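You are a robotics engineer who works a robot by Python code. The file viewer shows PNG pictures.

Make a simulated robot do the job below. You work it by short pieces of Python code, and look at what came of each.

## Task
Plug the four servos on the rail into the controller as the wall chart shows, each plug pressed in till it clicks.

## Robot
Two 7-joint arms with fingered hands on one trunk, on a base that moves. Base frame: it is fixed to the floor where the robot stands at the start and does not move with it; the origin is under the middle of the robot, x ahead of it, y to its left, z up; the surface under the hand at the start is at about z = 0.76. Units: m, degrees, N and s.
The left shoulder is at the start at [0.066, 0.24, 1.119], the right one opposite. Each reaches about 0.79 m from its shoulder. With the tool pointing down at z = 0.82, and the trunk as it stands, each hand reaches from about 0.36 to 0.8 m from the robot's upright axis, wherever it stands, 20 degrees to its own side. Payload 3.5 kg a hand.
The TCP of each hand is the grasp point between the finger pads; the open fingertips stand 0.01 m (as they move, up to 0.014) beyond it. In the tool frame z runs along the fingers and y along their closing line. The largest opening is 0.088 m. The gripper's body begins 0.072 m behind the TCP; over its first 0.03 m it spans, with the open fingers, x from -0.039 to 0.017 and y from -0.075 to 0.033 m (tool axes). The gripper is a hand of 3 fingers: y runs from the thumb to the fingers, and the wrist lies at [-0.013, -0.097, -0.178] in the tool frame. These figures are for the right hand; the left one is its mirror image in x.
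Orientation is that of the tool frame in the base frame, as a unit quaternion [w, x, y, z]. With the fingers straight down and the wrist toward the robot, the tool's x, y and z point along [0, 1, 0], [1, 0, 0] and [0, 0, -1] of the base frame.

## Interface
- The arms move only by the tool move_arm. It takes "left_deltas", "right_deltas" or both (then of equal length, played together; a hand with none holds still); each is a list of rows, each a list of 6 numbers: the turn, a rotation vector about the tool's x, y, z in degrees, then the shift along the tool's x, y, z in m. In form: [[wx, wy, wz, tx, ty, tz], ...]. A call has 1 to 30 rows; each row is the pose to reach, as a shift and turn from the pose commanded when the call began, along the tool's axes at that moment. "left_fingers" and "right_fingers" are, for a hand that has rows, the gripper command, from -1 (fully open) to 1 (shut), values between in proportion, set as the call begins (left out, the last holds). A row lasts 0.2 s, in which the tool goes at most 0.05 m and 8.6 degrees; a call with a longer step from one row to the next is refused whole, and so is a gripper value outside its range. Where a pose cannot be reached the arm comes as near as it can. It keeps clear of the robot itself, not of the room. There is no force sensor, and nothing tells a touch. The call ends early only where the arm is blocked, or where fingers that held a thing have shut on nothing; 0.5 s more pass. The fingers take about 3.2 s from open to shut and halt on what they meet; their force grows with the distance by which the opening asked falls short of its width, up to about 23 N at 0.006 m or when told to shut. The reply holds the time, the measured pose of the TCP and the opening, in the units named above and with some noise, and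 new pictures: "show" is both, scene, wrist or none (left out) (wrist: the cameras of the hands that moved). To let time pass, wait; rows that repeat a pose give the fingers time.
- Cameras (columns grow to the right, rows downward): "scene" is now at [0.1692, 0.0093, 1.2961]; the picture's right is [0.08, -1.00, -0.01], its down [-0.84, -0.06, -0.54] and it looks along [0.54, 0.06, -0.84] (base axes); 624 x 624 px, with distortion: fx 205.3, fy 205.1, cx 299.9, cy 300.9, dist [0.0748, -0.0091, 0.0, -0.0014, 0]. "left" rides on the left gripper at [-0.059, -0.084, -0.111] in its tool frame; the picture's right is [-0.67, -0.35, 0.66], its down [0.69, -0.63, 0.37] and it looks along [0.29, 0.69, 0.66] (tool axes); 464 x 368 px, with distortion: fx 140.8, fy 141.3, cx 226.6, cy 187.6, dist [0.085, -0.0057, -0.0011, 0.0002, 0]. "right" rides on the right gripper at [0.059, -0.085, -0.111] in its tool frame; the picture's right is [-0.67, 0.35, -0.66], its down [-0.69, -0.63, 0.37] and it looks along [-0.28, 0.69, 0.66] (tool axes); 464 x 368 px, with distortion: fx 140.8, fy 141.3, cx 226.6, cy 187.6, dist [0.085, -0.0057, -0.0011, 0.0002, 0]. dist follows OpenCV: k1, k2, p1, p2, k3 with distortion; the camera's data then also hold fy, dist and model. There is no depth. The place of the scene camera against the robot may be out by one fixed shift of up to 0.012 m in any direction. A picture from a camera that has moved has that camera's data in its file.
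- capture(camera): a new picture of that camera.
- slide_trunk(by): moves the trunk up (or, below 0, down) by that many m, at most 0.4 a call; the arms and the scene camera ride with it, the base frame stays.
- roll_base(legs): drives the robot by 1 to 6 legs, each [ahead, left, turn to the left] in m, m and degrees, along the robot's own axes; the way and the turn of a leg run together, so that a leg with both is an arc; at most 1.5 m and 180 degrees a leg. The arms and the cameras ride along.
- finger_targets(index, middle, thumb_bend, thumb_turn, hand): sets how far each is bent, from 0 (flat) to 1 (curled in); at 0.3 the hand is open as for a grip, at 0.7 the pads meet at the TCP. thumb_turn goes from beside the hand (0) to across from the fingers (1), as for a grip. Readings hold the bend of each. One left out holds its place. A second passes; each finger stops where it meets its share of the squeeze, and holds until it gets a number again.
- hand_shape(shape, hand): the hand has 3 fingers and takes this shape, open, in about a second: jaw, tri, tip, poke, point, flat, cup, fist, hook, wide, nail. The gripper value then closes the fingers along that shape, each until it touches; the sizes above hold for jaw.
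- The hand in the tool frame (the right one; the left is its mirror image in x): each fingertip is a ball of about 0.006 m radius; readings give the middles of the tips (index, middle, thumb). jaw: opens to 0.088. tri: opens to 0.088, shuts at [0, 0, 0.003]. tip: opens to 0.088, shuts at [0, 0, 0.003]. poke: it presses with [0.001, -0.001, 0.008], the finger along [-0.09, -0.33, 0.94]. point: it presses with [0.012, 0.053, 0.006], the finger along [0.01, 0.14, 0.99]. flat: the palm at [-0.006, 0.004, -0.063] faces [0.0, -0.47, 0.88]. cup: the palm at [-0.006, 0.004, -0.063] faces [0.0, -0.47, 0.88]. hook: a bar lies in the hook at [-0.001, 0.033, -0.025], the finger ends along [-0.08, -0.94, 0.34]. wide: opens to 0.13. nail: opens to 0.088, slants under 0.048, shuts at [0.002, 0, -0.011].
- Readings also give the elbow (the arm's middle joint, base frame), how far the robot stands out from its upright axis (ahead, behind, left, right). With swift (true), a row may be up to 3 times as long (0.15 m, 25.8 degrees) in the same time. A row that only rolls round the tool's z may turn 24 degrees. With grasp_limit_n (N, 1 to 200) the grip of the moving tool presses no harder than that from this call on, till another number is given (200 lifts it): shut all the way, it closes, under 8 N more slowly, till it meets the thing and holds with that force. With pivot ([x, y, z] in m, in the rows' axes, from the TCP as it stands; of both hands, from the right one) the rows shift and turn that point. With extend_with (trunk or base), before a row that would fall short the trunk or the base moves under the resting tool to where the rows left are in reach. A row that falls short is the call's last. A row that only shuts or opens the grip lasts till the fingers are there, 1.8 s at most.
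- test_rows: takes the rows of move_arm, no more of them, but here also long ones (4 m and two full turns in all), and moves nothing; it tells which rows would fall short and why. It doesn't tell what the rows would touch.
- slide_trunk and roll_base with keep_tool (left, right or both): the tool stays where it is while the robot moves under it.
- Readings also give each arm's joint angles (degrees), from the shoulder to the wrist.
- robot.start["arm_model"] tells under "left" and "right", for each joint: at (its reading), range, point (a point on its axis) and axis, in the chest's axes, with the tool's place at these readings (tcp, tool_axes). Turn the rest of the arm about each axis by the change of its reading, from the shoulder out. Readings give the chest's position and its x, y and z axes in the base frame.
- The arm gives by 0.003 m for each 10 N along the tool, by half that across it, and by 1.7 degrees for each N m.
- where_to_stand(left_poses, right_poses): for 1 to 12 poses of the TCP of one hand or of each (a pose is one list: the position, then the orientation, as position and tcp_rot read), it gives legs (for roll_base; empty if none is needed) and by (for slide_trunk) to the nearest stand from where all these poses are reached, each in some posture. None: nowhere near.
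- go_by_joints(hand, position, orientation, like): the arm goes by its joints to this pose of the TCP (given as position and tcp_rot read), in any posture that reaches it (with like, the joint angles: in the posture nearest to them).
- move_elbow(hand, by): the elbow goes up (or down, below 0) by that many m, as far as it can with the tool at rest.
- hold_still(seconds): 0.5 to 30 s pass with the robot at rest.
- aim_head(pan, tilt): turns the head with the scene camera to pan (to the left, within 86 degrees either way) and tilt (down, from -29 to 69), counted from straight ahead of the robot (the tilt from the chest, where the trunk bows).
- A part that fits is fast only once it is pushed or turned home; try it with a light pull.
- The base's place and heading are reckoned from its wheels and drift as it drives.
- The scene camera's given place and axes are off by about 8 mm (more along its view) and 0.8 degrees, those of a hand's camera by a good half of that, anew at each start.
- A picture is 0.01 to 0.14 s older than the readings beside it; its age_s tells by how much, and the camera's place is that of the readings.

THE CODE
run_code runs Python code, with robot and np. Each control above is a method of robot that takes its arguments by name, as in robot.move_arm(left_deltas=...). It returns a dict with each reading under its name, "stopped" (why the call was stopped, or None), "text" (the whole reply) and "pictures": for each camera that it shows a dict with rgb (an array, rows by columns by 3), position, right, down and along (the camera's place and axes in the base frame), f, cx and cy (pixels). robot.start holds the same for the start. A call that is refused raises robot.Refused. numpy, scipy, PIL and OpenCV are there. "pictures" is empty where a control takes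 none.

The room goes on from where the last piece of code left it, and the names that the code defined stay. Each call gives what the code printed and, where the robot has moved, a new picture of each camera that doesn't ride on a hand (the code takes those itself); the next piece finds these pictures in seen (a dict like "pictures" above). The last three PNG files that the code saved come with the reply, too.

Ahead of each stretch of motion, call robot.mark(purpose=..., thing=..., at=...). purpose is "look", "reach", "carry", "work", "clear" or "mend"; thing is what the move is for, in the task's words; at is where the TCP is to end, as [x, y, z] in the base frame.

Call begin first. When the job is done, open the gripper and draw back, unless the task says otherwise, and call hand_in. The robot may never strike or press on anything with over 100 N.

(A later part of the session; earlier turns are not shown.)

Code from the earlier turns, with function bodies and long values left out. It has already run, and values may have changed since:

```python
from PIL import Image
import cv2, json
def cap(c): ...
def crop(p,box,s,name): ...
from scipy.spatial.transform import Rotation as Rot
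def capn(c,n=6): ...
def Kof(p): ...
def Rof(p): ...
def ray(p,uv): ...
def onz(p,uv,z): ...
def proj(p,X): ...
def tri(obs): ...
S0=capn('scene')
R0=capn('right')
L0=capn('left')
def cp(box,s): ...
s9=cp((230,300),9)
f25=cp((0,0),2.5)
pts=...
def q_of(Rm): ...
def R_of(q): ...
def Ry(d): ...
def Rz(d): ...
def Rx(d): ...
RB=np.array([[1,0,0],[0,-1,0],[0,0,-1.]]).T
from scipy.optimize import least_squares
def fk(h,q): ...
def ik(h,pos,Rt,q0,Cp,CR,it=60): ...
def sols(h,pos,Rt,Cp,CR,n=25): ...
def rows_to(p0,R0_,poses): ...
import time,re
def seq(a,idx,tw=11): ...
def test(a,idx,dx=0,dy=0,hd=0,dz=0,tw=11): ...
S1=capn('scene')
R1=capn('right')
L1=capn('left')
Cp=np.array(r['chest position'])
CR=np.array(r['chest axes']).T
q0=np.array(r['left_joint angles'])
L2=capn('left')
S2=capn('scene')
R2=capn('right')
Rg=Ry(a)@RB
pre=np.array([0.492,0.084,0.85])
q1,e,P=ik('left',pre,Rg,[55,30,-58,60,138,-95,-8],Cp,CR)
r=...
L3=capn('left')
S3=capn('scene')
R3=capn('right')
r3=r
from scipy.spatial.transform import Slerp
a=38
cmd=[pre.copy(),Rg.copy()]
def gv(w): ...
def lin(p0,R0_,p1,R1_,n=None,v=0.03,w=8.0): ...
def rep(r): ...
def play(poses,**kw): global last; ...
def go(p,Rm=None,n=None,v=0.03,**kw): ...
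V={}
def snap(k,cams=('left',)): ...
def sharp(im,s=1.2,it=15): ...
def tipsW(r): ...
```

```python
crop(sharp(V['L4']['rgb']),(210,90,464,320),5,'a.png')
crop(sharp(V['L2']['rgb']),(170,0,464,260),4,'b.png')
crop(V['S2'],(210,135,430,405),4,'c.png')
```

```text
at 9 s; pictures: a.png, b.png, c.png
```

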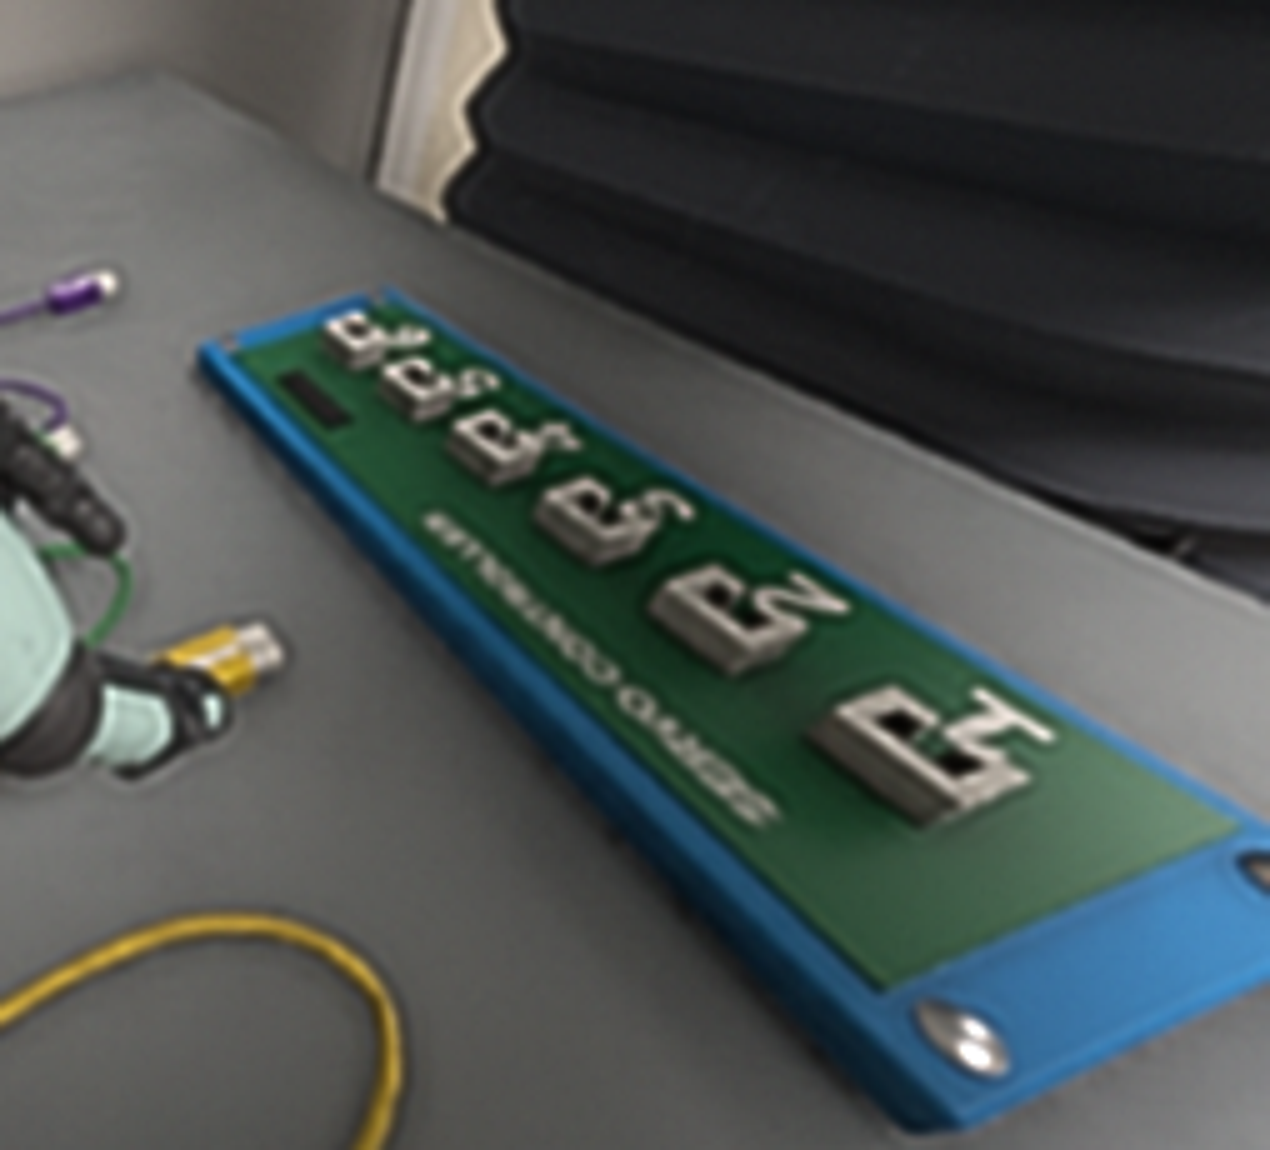

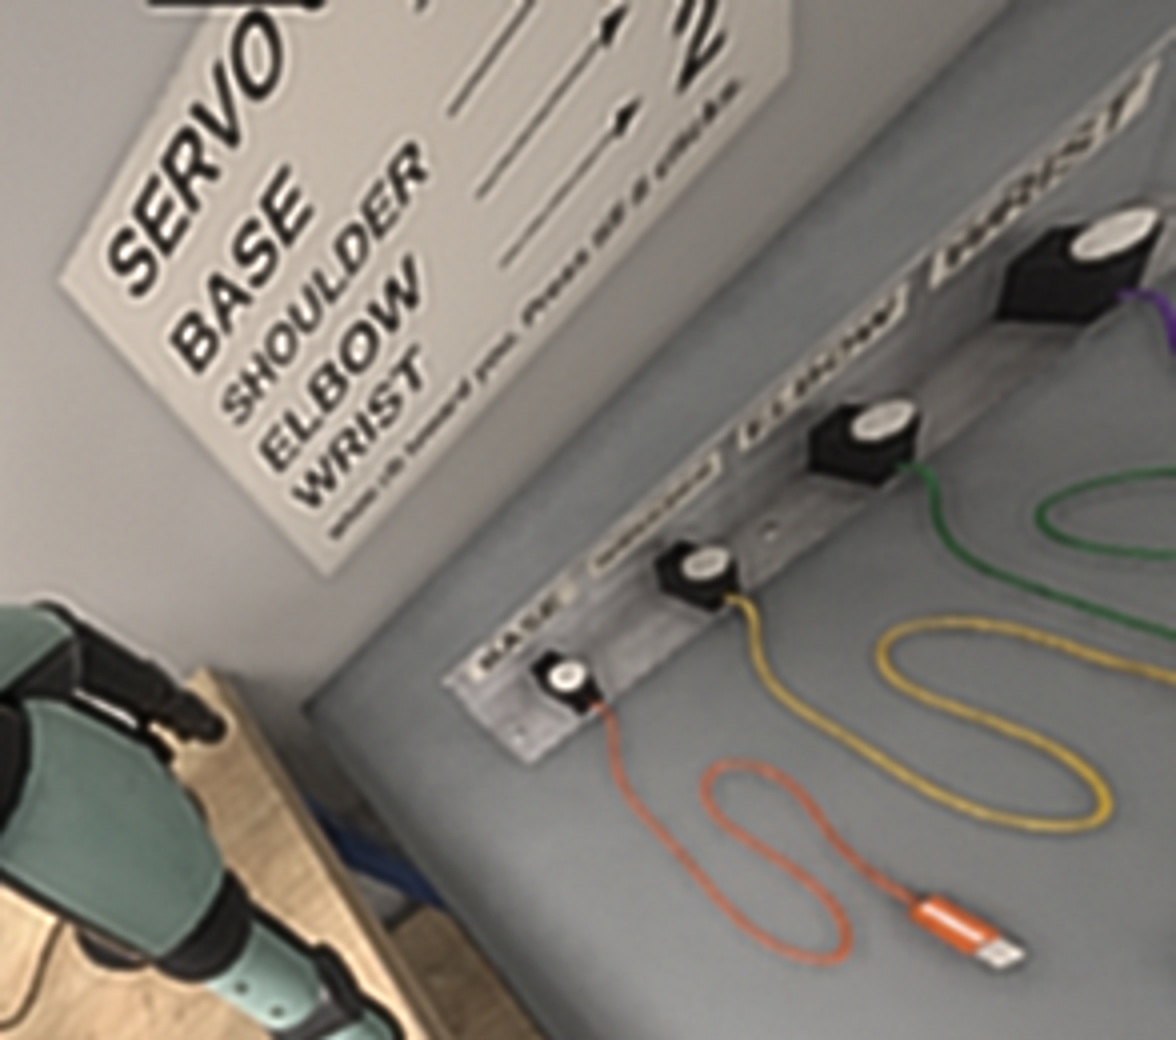

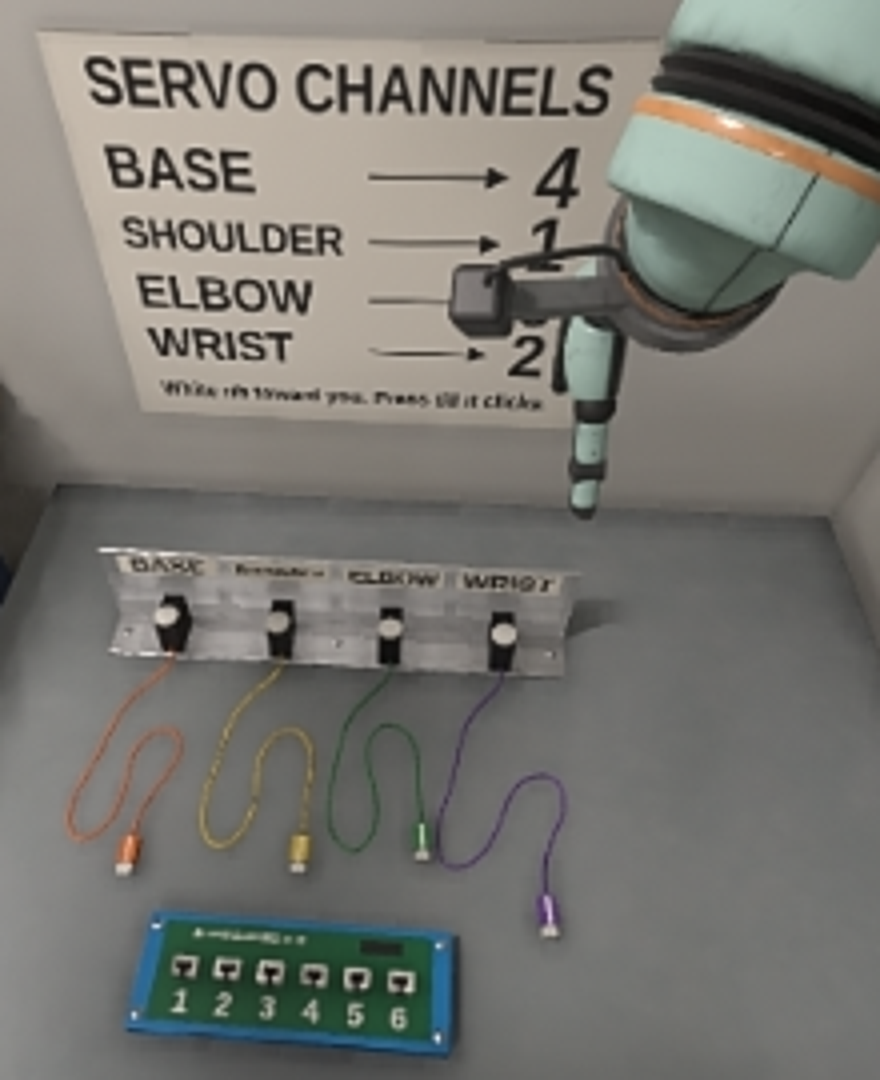

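```python
OBS={}
def add(k,f,d,s=0.5):
    for n,uv in d.items(): OBS[(k,n)]=(np.array(f(*uv[:2])),uv[2] if len(uv)>2 else s)
add('L3',cp((215,105),5),dict(bFL=(828,1040),bNL=(1149,877),bNR=(378,306),bFR=(218,360),tFL=(778,1040,1),gFL=(770,938),gNL=(1040,813),gFR=(250,372),wFL=(824,973),wNL=(1070,855),wFR=(241,359),wNR=(369,318),
 k1FR=(738,718),k1FL=(828,800),k1NL=(880,778),k1NR=(783,696),chip=(317,419),k1=(805,748),k2=(668,625),k3=(563,535),k4=(479,463),k5=(411,405),k6=(353,355),yeln=(283,648),grnn=(101,452),purn=(123,294),index=(36,384),tabNR=(158,60,1)))
add('L4',cp((210,90),5),dict(bFL=(965,1125),tFL=(908,1133,1),bFR=(203,346),bNR=(388,288),gFL=(882,993),gNL=(1243,826),gFR=(238,353),wFL=(963,1038),wFR=(229,341),wNR=(378,298),k1FR=(835,711),k1FL=(968,808),k1NL=(1031,779),k1NR=(890,685),chip=(314,399),yeln=(258,647),grnn=(65,440),purn=(103,285),index=(101,529),tabNR=(160,71,1)))
add('S4',cp((230,305),9),dict(k1=(233,646),k2=(329,652),k3=(426,659),k4=(524,667),k5=(621,674),k6=(720,682),bFL=(163,521),bFR=(838,568),bNR=(832,843),bNL=(98,788),gFL=(192,541),gFR=(792,585),gNR=(783,818),gNL=(142,768),wFL=(169,554),wFR=(809,601),wNR=(805,806),wNL=(121,755),chip=(676,606),orgn=(96,425),yeln=(486,421),grnn=(768,394),purn=(1055,567),index=(564,313),thumb=(424,298)),0.35)
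add('R4',cp((0,100),4),dict(index=(81,601,1),grnn=(255,717),purn=(329,968),bFR=(104,940),wFR=(39,976),gFR=(35,948),h2=(408,234),h3=(563,352),h4=(688,449),chBR=(904,301),rsm=(496,311),rsr=(723,490)))
add('L2',cp((170,0),4),dict(h1=(567,677),h2=(706,563),h3=(884,420),h4=(1114,233),chTL=(58,280),chBL=(329,578),chBR=(790,72),orgn=(1000,952),index=(205,725),rsm=(769,531),tabFL=(303,711)))
add('S2',cp((210,135),4),dict(h1=(167,615),h2=(278,622),h3=(390,628),h4=(504,634),chTL=(37,31),chBL=(141,410),tabFL=(56,484),orgn=(124,868),yeln=(298,866),grnn=(423,854),purn=(550,931),k1=(184,966),k2=(227,969),k3=(270,972),k4=(314,975),k5=(357,978),k6=(401,981),rsm=(338,644),rsr=(553,654)),0.4)
add('S2',lambda u,v:(u,v),dict(tabNR=(490,450,1)))
nm={'yel nose':'yeln','grn nose':'grnn','pur nose':'purn','org nose':'orgn','sock6':'k6','board fr':'bFR','screw fr':'wFR','screw fl':'wFL','horn base':'h1','horn sh':'h2','horn el':'h3','horn wr':'h4','chart bl':'chBL','chart tl':'chTL','chart tr':'chTR'}
for n,o in pts.items():
    if n in nm:
        for p,uv in o: OBS[('S0' if p is S0 else 'R0' if p is R0 else 'L0',nm[n])]=(np.array(uv),0.6)
add('S0',s9,dict(k1=(228,382),k2=(330,388),k3=(431,394),k4=(534,401),k5=(637,408)),0.4)
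add('R0',f25,dict(chBR=(603,400))); add('L0',f25,dict(bFL=(1062,516)))
V['L3']['r']=r3; V['L2']['r']={'left_position':[0.492, 0.3594, 1.1126],'left_tcp_rot':[0.001, 0.708, 0.706, 0.002],'left_fingertips':r3['left_fingertips']}
def orth(M): u,_,vt=np.linalg.svd(M); return u@vt
for k in ('L2','L3','L4'):
    r=V[k]['r'];Rt=R_of(r['left_tcp_rot']); print(k,Rt.T@(V[k]['position']-r['left_position']),np.degrees(Rot.from_matrix(Rt.T@Rof(V[k])).as_rotvec()))
class Par:
    def __init__(s): s.v={};s.m={};s.s={}
    def add(s,n,v,sig,m=None):
        if n in s.v: return
        s.v[n]=np.atleast_1d(np.array(v,float)); s.m[n]=s.v[n].copy(); s.s[n]=np.ones_like(s.v[n])*sig
    def pack(s): return np.concatenate(list(s.v.values()))
    def un(s,x):
        d={};i=0
        for n,v in s.v.items(): d[n]=x[i:i+len(v)]; i+=len(v)
        return d
PA=Par(); dg=np.pi/180
PA.add('mL',np.zeros(6),np.r_[[.005]*3,[.5*dg]*3]);PA.add('mR',np.zeros(6),np.r_[[.005]*3,[.5*dg]*3]);PA.add('mS',np.zeros(6),np.r_[[.01]*3,[.8*dg]*3])
PA.add('odo',np.zeros(3),np.array([.003,.003,.3*dg]))
PA.add('B',[0.357,0.075,0,0.77],1);PA.add('blue',[0.043,0.112,0.01],1);PA.add('green',[0.036,0.095,0.001],np.array([1,1,.0007]));PA.add('scr',[.033,.103,.001],np.array([1,1,.001]));PA.add('sock',[0.003,0.03,0.01,0.008,0.01],1)
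def rv(v): return cv2.Rodrigues(np.array(v,float))[0]
def cam(k,d):
    p=V[k];Rc=orth(Rof(p));m=d['m'+k[0]];n=d.get('n'+k,np.zeros(6))
    pos=p['position']+Rc@m[:3];Rc=Rc@rv(m[3:])
    piv=np.array(p['r']['left_position']) if k[0]=='L' and 'r' in p else pos
    Q=rv(n[3:]);pos=piv+Q@(pos-piv)+n[:3];Rc=Q@Rc
    if k[1:] in('0','1'):
        Q=rv([0,0,d['odo'][2]]);pos=Q@pos+np.r_[d['odo'][:2],0];Rc=Q@Rc
    q=dict(p);q.update(position=pos,right=Rc[:,0],down=Rc[:,1],along=Rc[:,2]);return q
SG={'FL':(1,1),'FR':(1,-1),'NL':(-1,1),'NR':(-1,-1)}
def bpt(n,d):
    B=d['B']
    if n[0] in 'bgwt' and n[1:] in SG:
        s=SG[n[1:]];e={'b':d['blue'],'t':d['blue'],'g':d['green'],'w':d['scr']}[n[0]]
        l=[s[0]*e[0],s[1]*e[1],{'b':0,'t':-e[2]}.get(n[0],e[2])]
    elif n[0]=='k':
        e=d['sock'];s=SG.get(n[2:],(0,0));l=[e[0]+s[0]*e[3],(3.5-int(n[1]))*e[1]+s[1]*e[4],e[2]]
    else: return None
    return rv([0,0,B[2]])@l+[B[0],B[1],B[3]]
def wpt(k,n,d):
    if n in('index','thumb'):
        kk='L'+k[1:];r=V[kk]['r'];nn=d['n'+kk];piv=np.array(r['left_position'])
        return piv+rv(nn[3:])@(tipsW(r)[0 if n=='index' else 2]-piv)+nn[:3]
    X=bpt(n,d); return d['p'+n] if X is None else X
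EXTRA=[]
def BA(show=True):
    global D,COV
    for (k,n) in OBS:
        PA.add('n'+k,np.zeros(6),np.r_[[.0004]*3,[.13*dg]*3])
        if n not in('index','thumb') and bpt(n,PA.v) is None and 'p'+n not in PA.v:
            PA.add('p'+n,tri([(V[kk],o[0]) for (kk,nn),o in OBS.items() if nn==n])[0],1)
    ks=sorted({k for k,n in OBS}); by={k:[n for kk,n in OBS if kk==k] for k in ks}
    m=np.concatenate(list(PA.m.values()));s=np.concatenate(list(PA.s.values()))
    def res(x):
        d=PA.un(x);out=[]
        for k in ks:
            uv=proj(cam(k,d),np.array([wpt(k,n,d) for n in by[k]]))
            out.append(((uv-np.array([OBS[k,n][0] for n in by[k]]))/np.array([OBS[k,n][1] for n in by[k]])[:,None]).ravel())
        return np.concatenate(out+[f(d) for f in EXTRA]+[(x-m)/s])
    so=least_squares(res,PA.pack(),x_scale=1e-3,loss='soft_l1',f_scale=2.5,max_nfev=30)
    D=PA.un(so.x);PA.v=dict(D);COV=np.linalg.inv(so.jac.T@so.jac);sd=PA.un(np.sqrt(np.diag(COV)))
    i=0
    for k in ks:
        e=so.fun[i:i+2*len(by[k])].reshape(-1,2);i+=2*len(by[k])
        if show: print(k,'rms',np.sqrt((e**2).mean()).round(2),[(n,x.round(1).tolist()) for n,x in zip(by[k],e) if np.abs(x).max()>2])
    for n in D:
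        if show and (n[0] not in 'np' or n[:2]=='nL' or n[-1]=='n'): print(n,D[n],sd[n])
BA()
```

```text
L2 [-0.0597 -0.0839 -0.1108] [ -41.5226  -46.7558 -130.9666]
L3 [-0.0592 -0.084  -0.1133] [ -41.5915  -46.7814 -130.9549]
L4 [-0.0595 -0.0841 -0.1112] [ -41.4364  -46.9892 -130.7393]
L0 rms 0.53 []
L2 rms 0.49 []
L3 rms 0.95 [('bFL', [-2.8, -0.7]), ('gFR', [-2.9, -0.1]), ('index', [2.6, -0.5])]
L4 rms 0.81 [('gFR', [-3.1, 0.7])]
R0 rms 0.49 []
R4 rms 0.78 []
S0 rms 0.28 []
S2 rms 0.48 []
S4 rms 0.69 []
mL [-0.0037  0.0071  0.0031  0.0006 -0.0102 -0.0074] [0.0007 0.0007 0.001  0.0031 0.0033 0.0025]
mR [-0.0013  0.0012 -0.0003  0.0006  0.0004 -0.0007] [0.0021 0.002  0.0015 0.0044 0.0051 0.0036]
mS [ 0.0032  0.0007 -0.0007 -0.0001 -0.0069  0.0049] [0.0031 0.0026 0.0022 0.0042 0.0051 0.0031]
odo [0.0009 0.0009 0.0001] [0.0008 0.0012 0.002 ]
B [0.3604 0.0774 0.0052 0.7713] [0.0007 0.0006 0.0033 0.001 ]
blue [0.0392 0.1095 0.0119] [0.0003 0.0005 0.001 ]
green [0.0338 0.0967 0.0015] [0.0003 0.0005 0.0004]
scr [0.0299 0.1032 0.0012] [0.0002 0.0005 0.0004]
sock [-0.0001  0.03    0.0116  0.0061  0.0087] [0.0003 0.0002 0.0004 0.0002 0.0001]
nL3 [ 0.0001 -0.0001  0.0001  0.0003  0.0007 -0.0002] [0.0003 0.0003 0.0004 0.0019 0.002  0.0018]
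pyeln [0.4434 0.0863 0.7667] [0.0006 0.0007 0.0013]
pgrnn [ 0.4611 -0.0094  0.7661] [0.0007 0.001  0.0013]
ppurn [ 0.4096 -0.1045  0.7645] [0.001  0.0013 0.0014]
nL4 [-0.0002  0.0001 -0.0001 -0.0001  0.      0.0011] [0.0003 0.0003 0.0004 0.0019 0.0021 0.0018]
porgn [0.4328 0.2184 0.7675] [0.0008 0.0008 0.0021]
nL2 [ 0.0001  0.0001  0.      0.0003 -0.0013 -0.0005] [0.0004 0.0004 0.0004 0.0018 0.002  0.0019]
nL0 [ 0.     -0.0001 -0.0001 -0.0001  0.0008  0.0003] [0.0004 0.0004 0.0004 0.0018 0.0017 0.0019]
at 9 s; pictures: none, as the robot has not moved
```

```python
Rt0=R_of(robot.start['left_tcp_rot']); CT=Rt0.T@(L0['position']-robot.start['left_position']); CRt=Rt0.T@orth(Rof(L0)); print(CT)
def tool_of(p):
    Rt=orth(Rof(p))@CRt.T; return p['position']-Rt@CT,Rt
def fixr(k):
    p,Rt=tool_of(V[k]); r=dict(V[k]['r']); r['left_position']=p; r['left_tcp_rot']=q_of(Rt); V[k]['r']=r
for k in ('L2','L3','L4'): fixr(k); print(V[k]['r']['left_position'])
for k in ('L3','L4'): OBS[k,'gFR']=(OBS[k,'gFR'][0],2)
BA(False); print(D['mL'],D['B'],D['pyeln'])
FACES=[(0,1),(0,-1),(1,1),(1,-1),(2,1),(2,-1)]
def boxfaces(c,Rm,lo,hi,eye,name):
    out=[];lo=np.array(lo,float);hi=np.array(hi,float)
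    for ax,s in FACES:
        o=[i for i in range(3) if i!=ax];P=np.zeros((4,3));P[:,ax]=hi[ax] if s>0 else lo[ax]
        P[:,o[0]]=[lo[o[0]],hi[o[0]],hi[o[0]],lo[o[0]]];P[:,o[1]]=[lo[o[1]],lo[o[1]],hi[o[1]],hi[o[1]]]
        W=c+P@Rm.T
        if (eye-W[0])@Rm[:,ax]*s>0: out.append((name+'xyz'[ax]+('+' if s>0 else '-'),W))
    return out
SS=3
def layers(pc,faces,box,sig):
    x0,y0,x1,y1=box;w=x1-x0;h=y1-y0
    xs=(x0+(np.arange(w*SS)+.5)/SS-.5);ys=(y0+(np.arange(h*SS)+.5)/SS-.5)
    rem=np.ones((h*SS,w*SS));L={}
    for grp in faces[::-1]:   # front to back; faces in a group do not overlap
        tot=np.zeros_like(rem)
        for n,W in grp:
            uv=proj(pc,W) if W.shape[1]==3 else W
            if n not in L: L[n]=np.zeros_like(rem)
            i0,i1=np.searchsorted(xs,[uv[:,0].min()-1,uv[:,0].max()+1]);j0,j1=np.searchsorted(ys,[uv[:,1].min()-1,uv[:,1].max()+1])
            if i1<=i0 or j1<=j0: continue
            X=xs[None,i0:i1];Y=ys[j0:j1,None];e=np.roll(uv,-1,0)-uv
            sg=np.sign((uv[:,0]*np.roll(uv[:,1],-1)-uv[:,1]*np.roll(uv[:,0],-1)).sum());ms=[]
            for a_,e_ in zip(uv,e):
                ms.append(np.clip(.5+sg*(e_[0]*(Y-a_[1])-e_[1]*(X-a_[0]))/(np.hypot(*e_)+1e-9)*SS,0,1))
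            m=np.clip(ms[0]+ms[2]-1,0,1)*np.clip(ms[1]+ms[3]-1,0,1) if len(ms)==4 else np.min(ms,0)
            L[n][j0:j1,i0:i1]+=m*rem[j0:j1,i0:i1];tot[j0:j1,i0:i1]+=m
        rem=rem*np.clip(1-tot,0,1)
    L['bg']=rem
    return {n:cv2.GaussianBlur(cv2.resize(m,(w,h),interpolation=cv2.INTER_AREA),(9,9),sig,borderType=cv2.BORDER_REPLICATE) for n,m in L.items()}
def shade(L,img,wt,grad=('bg',),lam=0.02):
    h,w=wt.shape;yy,xx=np.mgrid[:h,:w];xx=xx/w-.5;yy=yy/h-.5
    cols=list(L.values())+[L[g]*t for g in grad if g in L for t in (xx,yy)]
    A=np.stack([c.ravel() for c in cols],1);y=img.reshape(-1,3).astype(float);ww=wt.ravel()[:,None]
    n=len(L);c0=np.zeros((A.shape[1],3));c0[:n]=(A[:,:n].T@y)/(A[:,:n].sum(0)[:,None]+1e-9)
    Aw=A*ww;c=c0+np.linalg.solve(Aw.T@Aw+lam*np.eye(A.shape[1]),Aw.T@((y-A@c0)*ww))
    f=A@c;return ((f-y)*ww).ravel(),f.reshape(h,w,3),dict(zip(L,c))
# plug frame: origin at body/nose junction on the axis, x toward the lead, z = rib
def plugfaces(c,Rm,g,eye):
    Lb,W,T,Ln,Wn,Tn,Wr,Hr,Hk=np.array(g)/1000
    body=[boxfaces(c,Rm,[0,-W/2,-T/2],[Lb,W/2,T/2],eye,'b'),boxfaces(c,Rm,[0.0005,-Wr/2,T/2],[Lb-.0005,Wr/2,T/2+Hr],eye,'r')]
    nose=[boxfaces(c,Rm,[-Ln,-Wn/2,-Tn/2],[0,Wn/2,Tn/2],eye,'n'),boxfaces(c,Rm,[-Ln,-Wr/2,Tn/2],[0,Wr/2,Tn/2+Hk],eye,'k')]
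    lead=[[('lead',f[1]) for f in boxfaces(c,Rm,[Lb,-.001,-.001],[Lb+.012,.001,.001],eye,'l')]]
    return nose+body+lead if (eye-c)@Rm[:,0]>Lb else lead+nose+body if (eye-c)@Rm[:,0]>0 else lead+body+nose
def region(pc,faces,pad):
    uv=proj(pc,np.concatenate([W for g in faces for n,W in g if n!='lead']));H,W_=pc['rgb'].shape[:2]
    box=(max(0,int(uv[:,0].min()-pad-2)),max(0,int(uv[:,1].min()-pad-2)),min(W_,int(uv[:,0].max()+pad+3)),min(H,int(uv[:,1].max()+pad+3)))
    m=np.zeros((box[3]-box[1],box[2]-box[0]),np.uint8);cv2.fillConvexPoly(m,cv2.convexHull(np.round(uv-box[:2]).astype(np.int32)),1)
    m=cv2.dilate(m,cv2.getStructuringElement(cv2.MORPH_ELLIPSE,(2*pad+1,2*pad+1)))
    return box,m.astype(float)
def sub(p,b): return p['rgb'][b[1]:b[3],b[0]:b[2]]
def sheet(pairs,name,H=150,W=1300):
    rows=[[]];x=0
    for a_,b_ in pairs:
        im=np.clip(np.hstack([a_,b_]),0,255).astype(np.uint8);im=cv2.resize(im,(min(W,int(im.shape[1]*H/im.shape[0])),H),interpolation=cv2.INTER_CUBIC)
        if x+im.shape[1]>W: rows.append([]);x=0
        rows[-1].append(im);x+=im.shape[1]
    out=np.zeros((H*len(rows),W,3),np.uint8)
    for i,r_ in enumerate(rows): im=np.hstack(r_);out[i*H:i*H+H,:im.shape[1]]=im
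    Image.fromarray(out).save(name)
SIG={'L':1.15,'R':0.6,'S':0.55}
PL={'yel':[448,86.3,-1],'grn':[465.5,-9.2,3],'org':[437.5,218.6,2],'pur':[414,-104.4,2]}
g0=[23,14,8,8,11,5,2,1,1.5]
use=[('R0','yel'),('R0','grn'),('R0','pur'),('R4','grn'),('R4','pur'),('L2','org'),('L0','org'),('L3','yel'),('L4','yel'),('L3','pur'),('L4','pur'),('L3','grn')]+[(s,c) for s in('S0','S2','S4') for c in PL]
CAM={k:cam(k,D) for k in {k for k,c in use}}
REG={}
for k,c in use:
    x,y,th=PL[c];b,m=region(CAM[k],plugfaces(np.array([x,y,764.5])/1000,Rz(th),g0,CAM[k]['position']),3)
    yy,xx=np.mgrid[b[1]:b[3],b[0]:b[2]]
    if (k,c)==('L3','yel'): m*=((xx-252.5)*.8-(yy-235)*.6>2.5)
    if (k,c)==('L4','yel'): m*=((xx-243)*.45-(yy-223)*.89>3.)
    if (k,c)==('L3','grn'): m*=xx>223
    REG[k,c]=(b,m)
def pres(x,ims=None):
    out=[]
    for i,(k,c) in enumerate(use):
        j=10+3*list(PL).index(c);pc=dict(CAM[k]);pc['cx']+=x[22+2*i];pc['cy']+=x[23+2*i];b,m=REG[k,c]
        e,f,_=shade(layers(pc,plugfaces(np.array([x[j],x[j+1],x[9]])/1000,Rz(x[j+2]),x[:9],pc['position']),b,SIG[k[0]]),sub(pc,b),m)
        out.append(e/15)
        if ims is not None: ims.append((sub(pc,b),f*(.5+.5*m[...,None])))
    return np.concatenate(out+[x[22:]/.3,(x[:9]-g0)/[3,3,3,3,3,2,.3,.3,.3]])
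x0=np.r_[g0,764.5,np.ravel(list(PL.values())),np.zeros(2*len(use))]
def lsq(f,x0,h=0.02,n=15,**kw):
    def J(x):
        f0=f(x);return np.stack([(f(x+h*e)-f0)/h for e in np.eye(len(x))],1)
    so=least_squares(f,x0,jac=J,max_nfev=n,**kw);so.sd=np.sqrt(np.diag(np.linalg.pinv(so.jac.T@so.jac)));return so
t=time.time();so=lsq(pres,x0,n=10);print(time.time()-t,so.x[:22].round(2),so.sd[:22].round(2),so.x[22:].round(1))
ims=[];pres(so.x,ims);sheet(ims,'a.png');xp=so.x
```

```text
[-0.0597 -0.0851 -0.1128]
[0.4929 0.3597 1.1105]
[0.4923 0.0826 0.8496]
[0.4736 0.0823 0.7988]
[-0.004   0.0073  0.0042  0.0015 -0.0074 -0.0066] [0.3595 0.0767 0.0034 0.7699] [0.4428 0.0854 0.7652]
46.440398931503296 [  21.9    13.24    8.92    8.2    10.45    4.71    2.38    0.86    1.72  762.55  446.9    85.22    0.77  464.5   -10.58    4.43  436.22  218.43    1.82
  412.64 -105.61    3.29] [0.06 0.07 0.25 0.05 0.07 0.26 0.07 0.13 0.2  0.25 0.15 0.14 0.15 0.19 0.11 0.13 0.22 0.22 0.22 0.13 0.14 0.13] [ 0.1  0.1 -0.  -0.1  0.2  0.2 -0.1  0.3  0.3  0.4 -0.1 -0.3 -0.1 -0.1 -0.3 -0.3 -0.1 -0.3 -0.6  0.2 -0.3  0.3 -0.3  0.2  0.1  0.3 -0.1  0.2  0.1 -0.3 -0.1
  0.1  0.1  0.3  0.   0.2  0.1 -0.1 -0.  -0.1  0.2  0.3 -0.   0.1  0.2 -0.2  0.1  0.1]
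at 9 s; pictures: a.png
```

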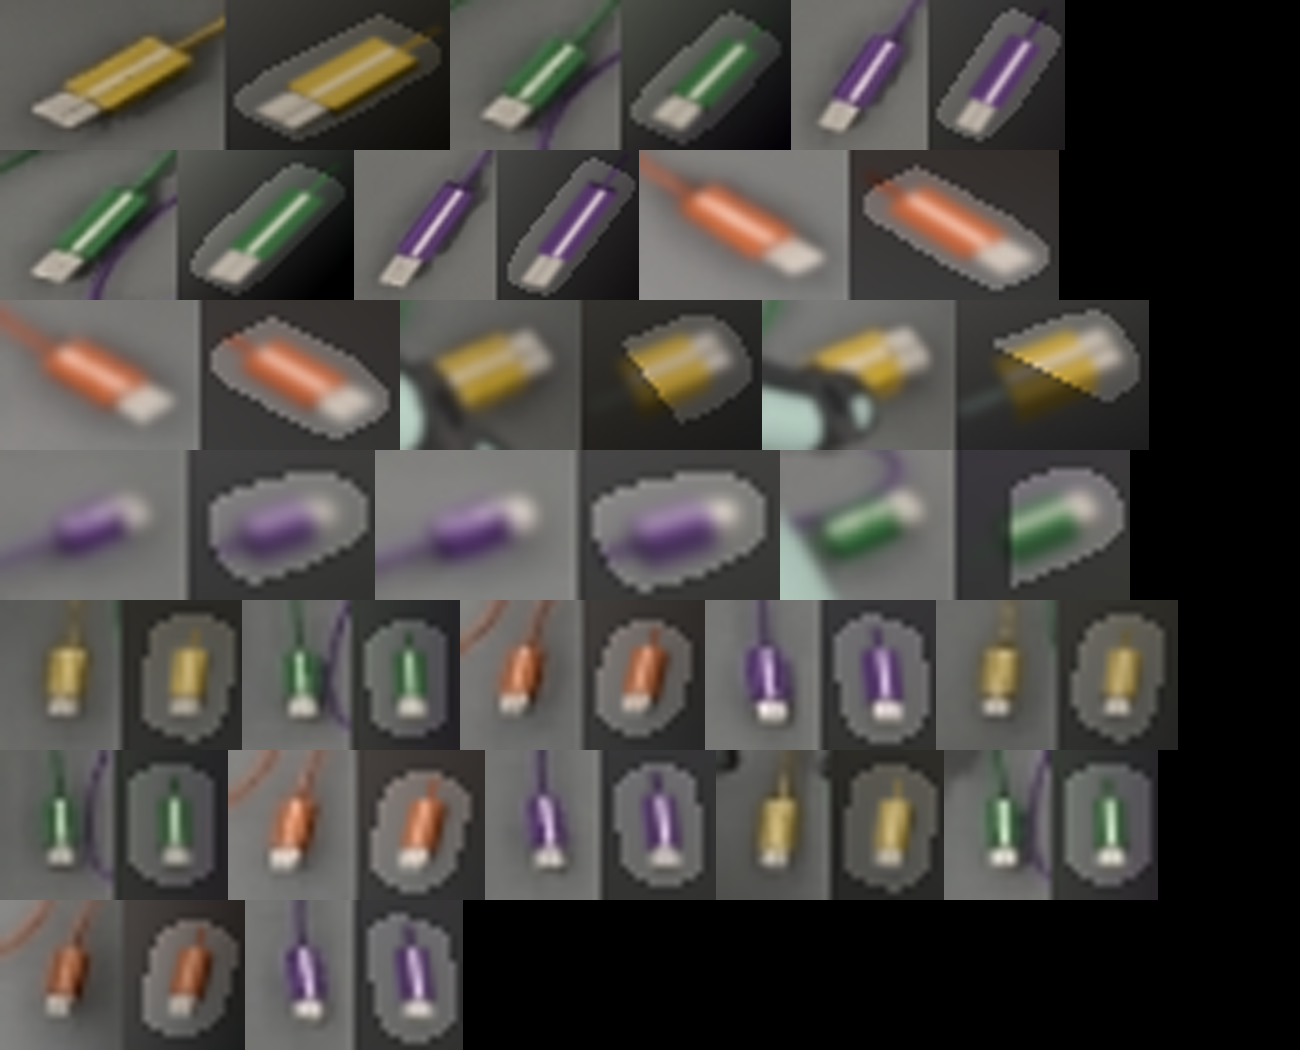

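```python
for k in ('R2','R3','R4','S2','S3','S4','L0','L1','L2','L3','L4'): print(k,V[k]['position'],np.degrees(Rot.from_matrix(orth(Rof(V[k]))).as_rotvec()))
for k,(p,Rm) in (('L3',(pre,Rg)),('L4',(cmd[0],Rg))): print(k,Rm.T@(V[k]['position']-p),np.degrees(Rot.from_matrix(Rm.T@orth(Rof(V[k]))).as_rotvec()))
print(np.degrees(Rot.from_matrix(CRt).as_rotvec()))
CT=np.array([-0.0593,-0.0842,-0.1113])
CRt=Rot.from_rotvec(np.radians([[-41.5226,-46.7558,-130.9666],[-41.5915,-46.7814,-130.9549],[-41.4364,-46.9892,-130.7393],np.degrees(Rot.from_matrix(CRt).as_rotvec())])).mean().as_matrix()
for k in ('L2','L3','L4'): fixr(k); print(V[k]['r']['left_position'])
BA(False); print(D['mL'],D['B'],D['pyeln'],D['blue'],D['ptabNR'],D['ptabFL'])
def shift(a_,b_,box):
    A=cv2.cvtColor(sub(V[a_],box),cv2.COLOR_RGB2GRAY).astype(np.float32);B=cv2.cvtColor(sub(V[b_],box),cv2.COLOR_RGB2GRAY).astype(np.float32)
    return cv2.findTransformECC(A,B,np.eye(2,3,dtype=np.float32),cv2.MOTION_TRANSLATION)[1][:,2]
X=D['ppurn']+[0.01,0,0]
for a_,b_,box in (('R2','R3',(65,305,115,355)),('R3','R4',(65,305,115,355)),('S2','S3',(335,345,365,378)),('S3','S4',(335,345,365,378))): print(a_,b_,shift(a_,b_,box),proj(V[b_],X)-proj(V[a_],X))
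```

```text
R2 [ 0.4742 -0.0123  1.2008] [-145.7643   70.235   -72.7825]
R3 [ 0.4748 -0.0136  1.201 ] [-145.7139   70.3517  -72.5392]
R4 [ 0.4748 -0.0135  1.201 ] [-145.7103   70.3461  -72.5518]
S2 [0.1955 0.0094 1.3683] [-109.8112  101.2668  -33.049 ]
S3 [0.1978 0.0082 1.3678] [-109.8425  101.3353  -32.9119]
S4 [0.1976 0.0083 1.3678] [-109.8432  101.3289  -32.9211]
L0 [0.347  0.2998 1.1645] [-57.0499 118.3996  -3.6961]
L1 [0.3473 0.2998 1.2231] [-56.8822 118.1997  -3.5173]
L2 [0.4075 0.2998 1.223 ] [-56.986  118.2291  -3.6272]
L3 [0.5145 0.1678 0.9752] [ -32.8121 -160.1859   69.1758]
L4 [0.4963 0.1677 0.9242] [ -32.7344 -159.9402   69.2931]
L3 [-0.0594 -0.0838 -0.1125] [ -41.5498  -46.8328 -130.6781]
L4 [-0.0589 -0.0837 -0.1116] [ -41.2867  -46.9952 -130.6881]
[ -41.4609  -46.9104 -130.8553]
[0.4921 0.3591 1.112 ]
[0.4928 0.0834 0.8511]
[0.4741 0.0832 0.8003]
[-0.004   0.0068  0.0032  0.0009 -0.0093 -0.0072] [0.3603 0.077  0.0052 0.7714] [0.4434 0.0859 0.7668] [0.0393 0.1096 0.0119] [ 0.2534 -0.4116  0.7559] [0.8627 0.4057 0.7627]
R2 R3 [-0.6368  0.3388] [[ 0.061  -0.0321]]
R3 R4 [0.0367 0.0237] [[-0.0032  0.051 ]]
S2 S3 [-0.1239  0.2945] [[-0.1599  0.2473]]
S3 S4 [ 0.0419 -0.0633] [[ 0.0085 -0.035 ]]
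at 9 s; pictures: none, as the robot has not moved
```

```python
gP=xp[:9].copy()
PL={c:xp[10+3*i:13+3*i]+[0.6,0.5,0.1] for i,c in enumerate(PL)}
TIP=np.array([0.0003,-0.001,0.003])
def grasp_pose(c,z=0.766,s=0.012):
    x,y,th=PL[c];Rm=Rz(th)@Rg
    return np.array([x/1000,y/1000,z])+Rz(th)@[s,0,0]-Rm@TIP,Rm
p,Rm=grasp_pose('yel',0.7665);print(p)
robot.mark(purpose="reach",thing="SHOULDER servo's plug",at=[float(x) for x in p])
mid=p+[0.003,0,0.012]
play(lin(cmd[0],cmd[1],mid,Rm,3)+lin(mid,Rm,p,Rm,3),left_fingers=gv(0.024))
snap(5,('left','scene','right'));fixr('L5');print(V['L5']['r']['left_position'])
crop(sharp(V['L5']['rgb']),(210,90,464,320),5,'a.png')
crop(V['S5'],(255,310,315,365),12,'b.png')
crop(V['R5'],(0,200,90,290),7,'c.png')
```

```text
[0.4611 0.0849 0.769 ]
t 10.4 stop None pos [0.4604 0.0848 0.7703] err mm [-0.7 -0.1  1.3] rot [-0.17  0.17  0.03] gap 0.0245
   tips [-0.0003, 0.0181, 0.0028] [-0.0004, -0.018, 0.0024] q [50.4, 26.4, -53.9, 56.5, 136.2, -99.5, -22.7] elb [0.3423, 0.3166, 1.003] chest [0.0645, -0.0, 1.1861]
[0.4615 0.0841 0.7707]
at 10 s; pictures: scene, a.png, b.png, c.png
```

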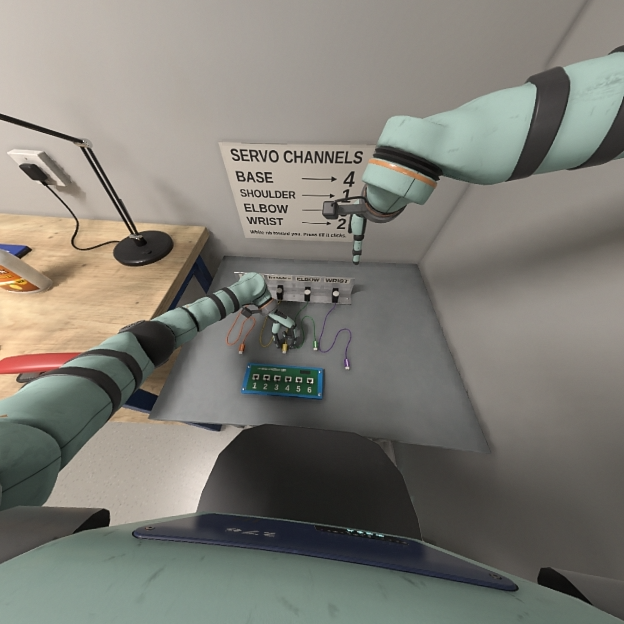

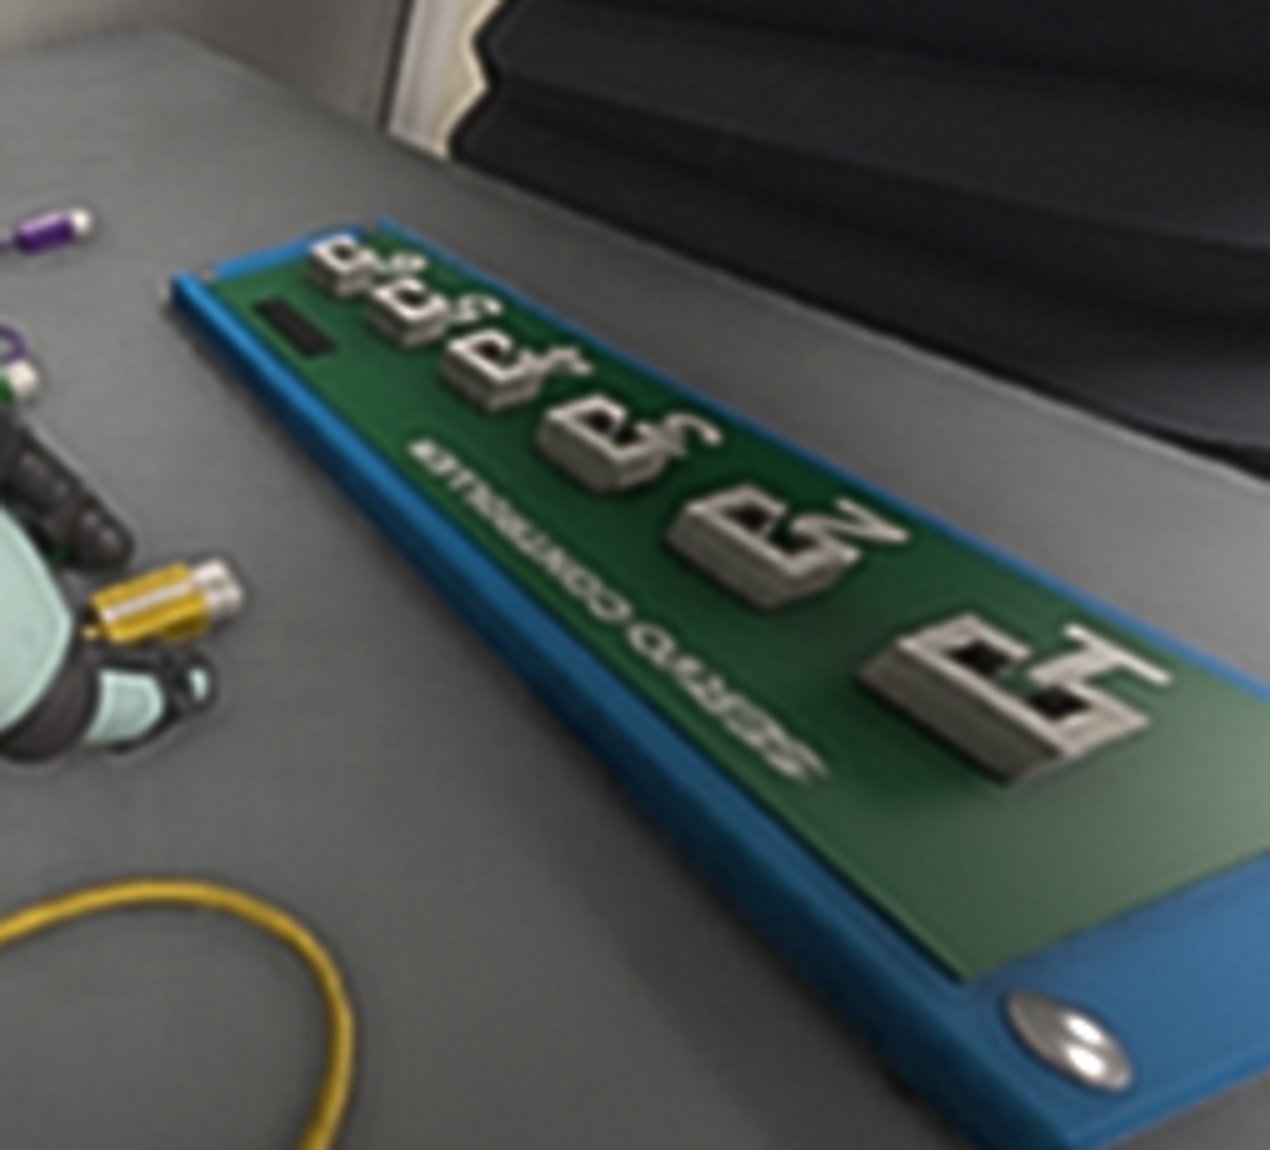

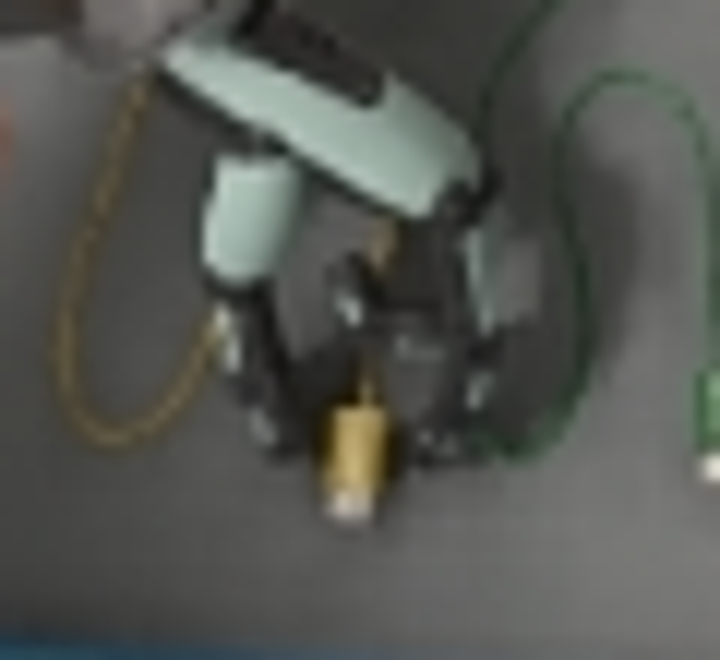

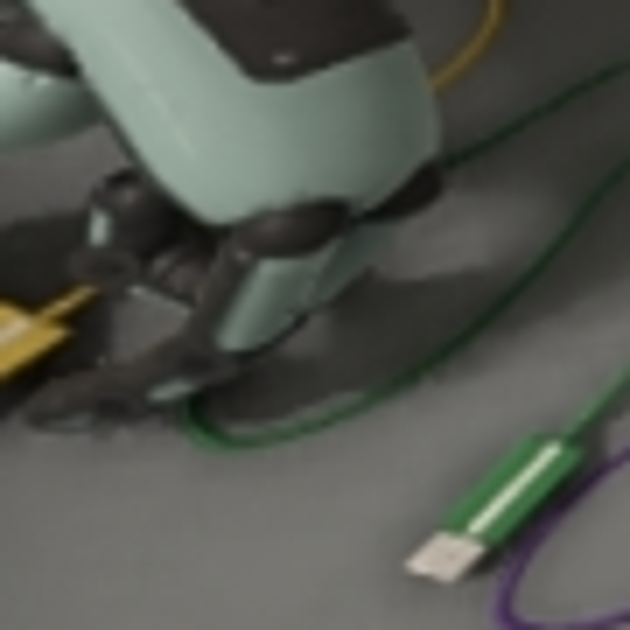

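```python
add('L5',cp((210,90),5),dict(bFR=(177,277),bNR=(382,217),gFL=(963,984),wFL=(1068,1039),wFR=(206,274),wNR=(368,228),k1FR=(897,644),k1FL=(1073,758),k1NL=(1150,721),k1NR=(962,613),chip=(294,327),yeln=(217,589),grnn=(21,378),purn=(79,222),index=(107,546),tabNR=(162,25,1)))
BA()
pc=cam('L5',D)
print('tips',wpt('L5','index',D),wpt('L5','thumb',D),'table',D['B'][3]-D['blue'][2])
use5=[('L5','yel'),('L4','yel'),('L3','yel'),('R0','yel'),('S0','yel'),('S2','yel'),('S4','yel')]
CAM={k:cam(k,D) for k,c in use5}
b,m=region(pc,plugfaces(np.array([447.5,85.7,764])/1000,Rz(1),gP,pc['position']),2);yy,xx=np.mgrid[b[1]:b[3],b[0]:b[2]];m*=(yy<216.5)&(xx>227)&(np.hypot(xx-231,yy-198.5)>7.5);REG['L5','yel']=(b,m)
def f(x,ims=None):
    out=[]
    for i,(k,c) in enumerate(use5):
        pc=dict(CAM[k]);pc['cx']+=x[4+2*i];pc['cy']+=x[5+2*i];b,m=REG[k,c]
        e,ff,_=shade(layers(pc,plugfaces(x[:3]/1000,Rz(x[3]),gP,pc['position']),b,SIG[k[0]]),sub(pc,b),m);out.append(e/15)
        if ims is not None: ims.append((sub(pc,b),ff*(.5+.5*m[...,None])))
    return np.concatenate(out+[x[4:]/.3])
so=lsq(f,np.r_[447.5,85.7,764,1,np.zeros(14)]);print(so.x.round(2),so.sd[:4]);ims=[];f(so.x,ims);sheet(ims[:2],'a.png',250)
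```

```text
L0 rms 0.52 []
L2 rms 0.65 [('index', [2.2, 0.8])]
L3 rms 0.78 [('bFL', [-2.6, -0.7]), ('k1FL', [2.5, -0.7])]
L4 rms 0.62 []
L5 rms 0.85 [('tabNR', [-2.2, -0.2])]
R0 rms 0.5 []
R4 rms 0.72 []
S0 rms 0.28 []
S2 rms 0.59 [('tabNR', [-1.2, 2.4])]
S4 rms 0.69 []
mL [-0.0042  0.0063  0.0032 -0.0001 -0.0085 -0.0066] [0.0006 0.0006 0.0009 0.0027 0.003  0.0023]
mR [-0.0008  0.0016 -0.0002  0.0003 -0.0001 -0.0006] [0.0021 0.0019 0.0014 0.0043 0.005  0.0036]
mS [ 0.004  -0.0005 -0.0011 -0.0021 -0.0073  0.0055] [0.003  0.0025 0.0021 0.0041 0.0049 0.003 ]
odo [0.0007 0.0009 0.0001] [0.0008 0.0012 0.002 ]
B [0.3601 0.077  0.0052 0.7717] [0.0006 0.0006 0.0031 0.0009]
blue [0.0392 0.1096 0.012 ] [0.0003 0.0005 0.001 ]
green [0.034  0.0969 0.0015] [0.0002 0.0004 0.0004]
scr [0.03   0.1033 0.0012] [0.0002 0.0005 0.0004]
sock [-0.0001  0.03    0.0116  0.006   0.0088] [0.0003 0.0001 0.0004 0.0001 0.0001]
nL3 [-0.     -0.0001  0.0001  0.0001  0.0009 -0.    ] [0.0003 0.0003 0.0003 0.0018 0.002  0.0017]
pyeln [0.443  0.0859 0.7667] [0.0005 0.0007 0.0011]
pgrnn [ 0.4607 -0.0099  0.7661] [0.0006 0.0009 0.0011]
ppurn [ 0.4093 -0.105   0.7648] [0.0008 0.0012 0.0011]
nL4 [-0.0003  0.0002 -0.     -0.0001  0.0003  0.0008] [0.0003 0.0003 0.0003 0.0018 0.002  0.0017]
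porgn [0.4326 0.2181 0.7678] [0.0007 0.0008 0.002 ]
nL2 [ 0.0001  0.0001  0.      0.0004 -0.0011 -0.0006] [0.0004 0.0004 0.0004 0.0018 0.002  0.0018]
nL0 [ 0.     -0.0001 -0.0001 -0.      0.0009  0.0002] [0.0004 0.0004 0.0004 0.0018 0.0017 0.0019]
nL5 [ 0.0002 -0.0002 -0.     -0.     -0.0003 -0.0001] [0.0003 0.0003 0.0003 0.0019 0.0021 0.0018]
tips [0.46   0.0659 0.7688] [0.4597 0.102  0.769 ] table 0.7596885069915131
[447.09  85.47 764.43   0.9   -0.35  -0.32  -0.1   -0.09  -0.33  -0.15  -0.03  -0.02   0.01   0.31   0.02   0.38   0.13   0.27] [0.1291 0.1297 0.2618 0.1318]
at 10 s; pictures: a.png
```

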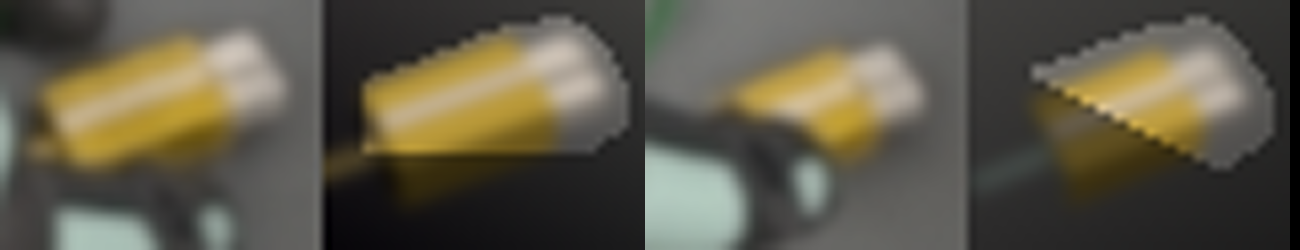

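```python
go(cmd[0]+[-0.0006,0.0014,-0.0034],n=2)
snap(6);fixr('L6');print(V['L6']['r']['left_position'],tipsW(V['L6']['r']))
crop(sharp(V['L6']['rgb']),(205,175,285,250),10,'a.png')
```

```text
t 11.3 stop None pos [0.4609 0.0843 0.7684] err mm [ 0.4 -2.   2.8] rot [-0.32  0.17 -0.04] gap 0.0251
   tips [-0.0003, 0.0181, 0.0028] [-0.0005, -0.0179, 0.0019] q [50.4, 26.3, -53.8, 56.0, 136.4, -99.7, -23.1] elb [0.3421, 0.3175, 1.0016] chest [0.0633, 0.0003, 1.1864]
[0.4624 0.0855 0.7698] [[0.4608 0.0674 0.7679]
 [0.4913 0.0893 0.7958]
 [0.4606 0.1034 0.7685]]
at 11 s; pictures: scene, a.png
```

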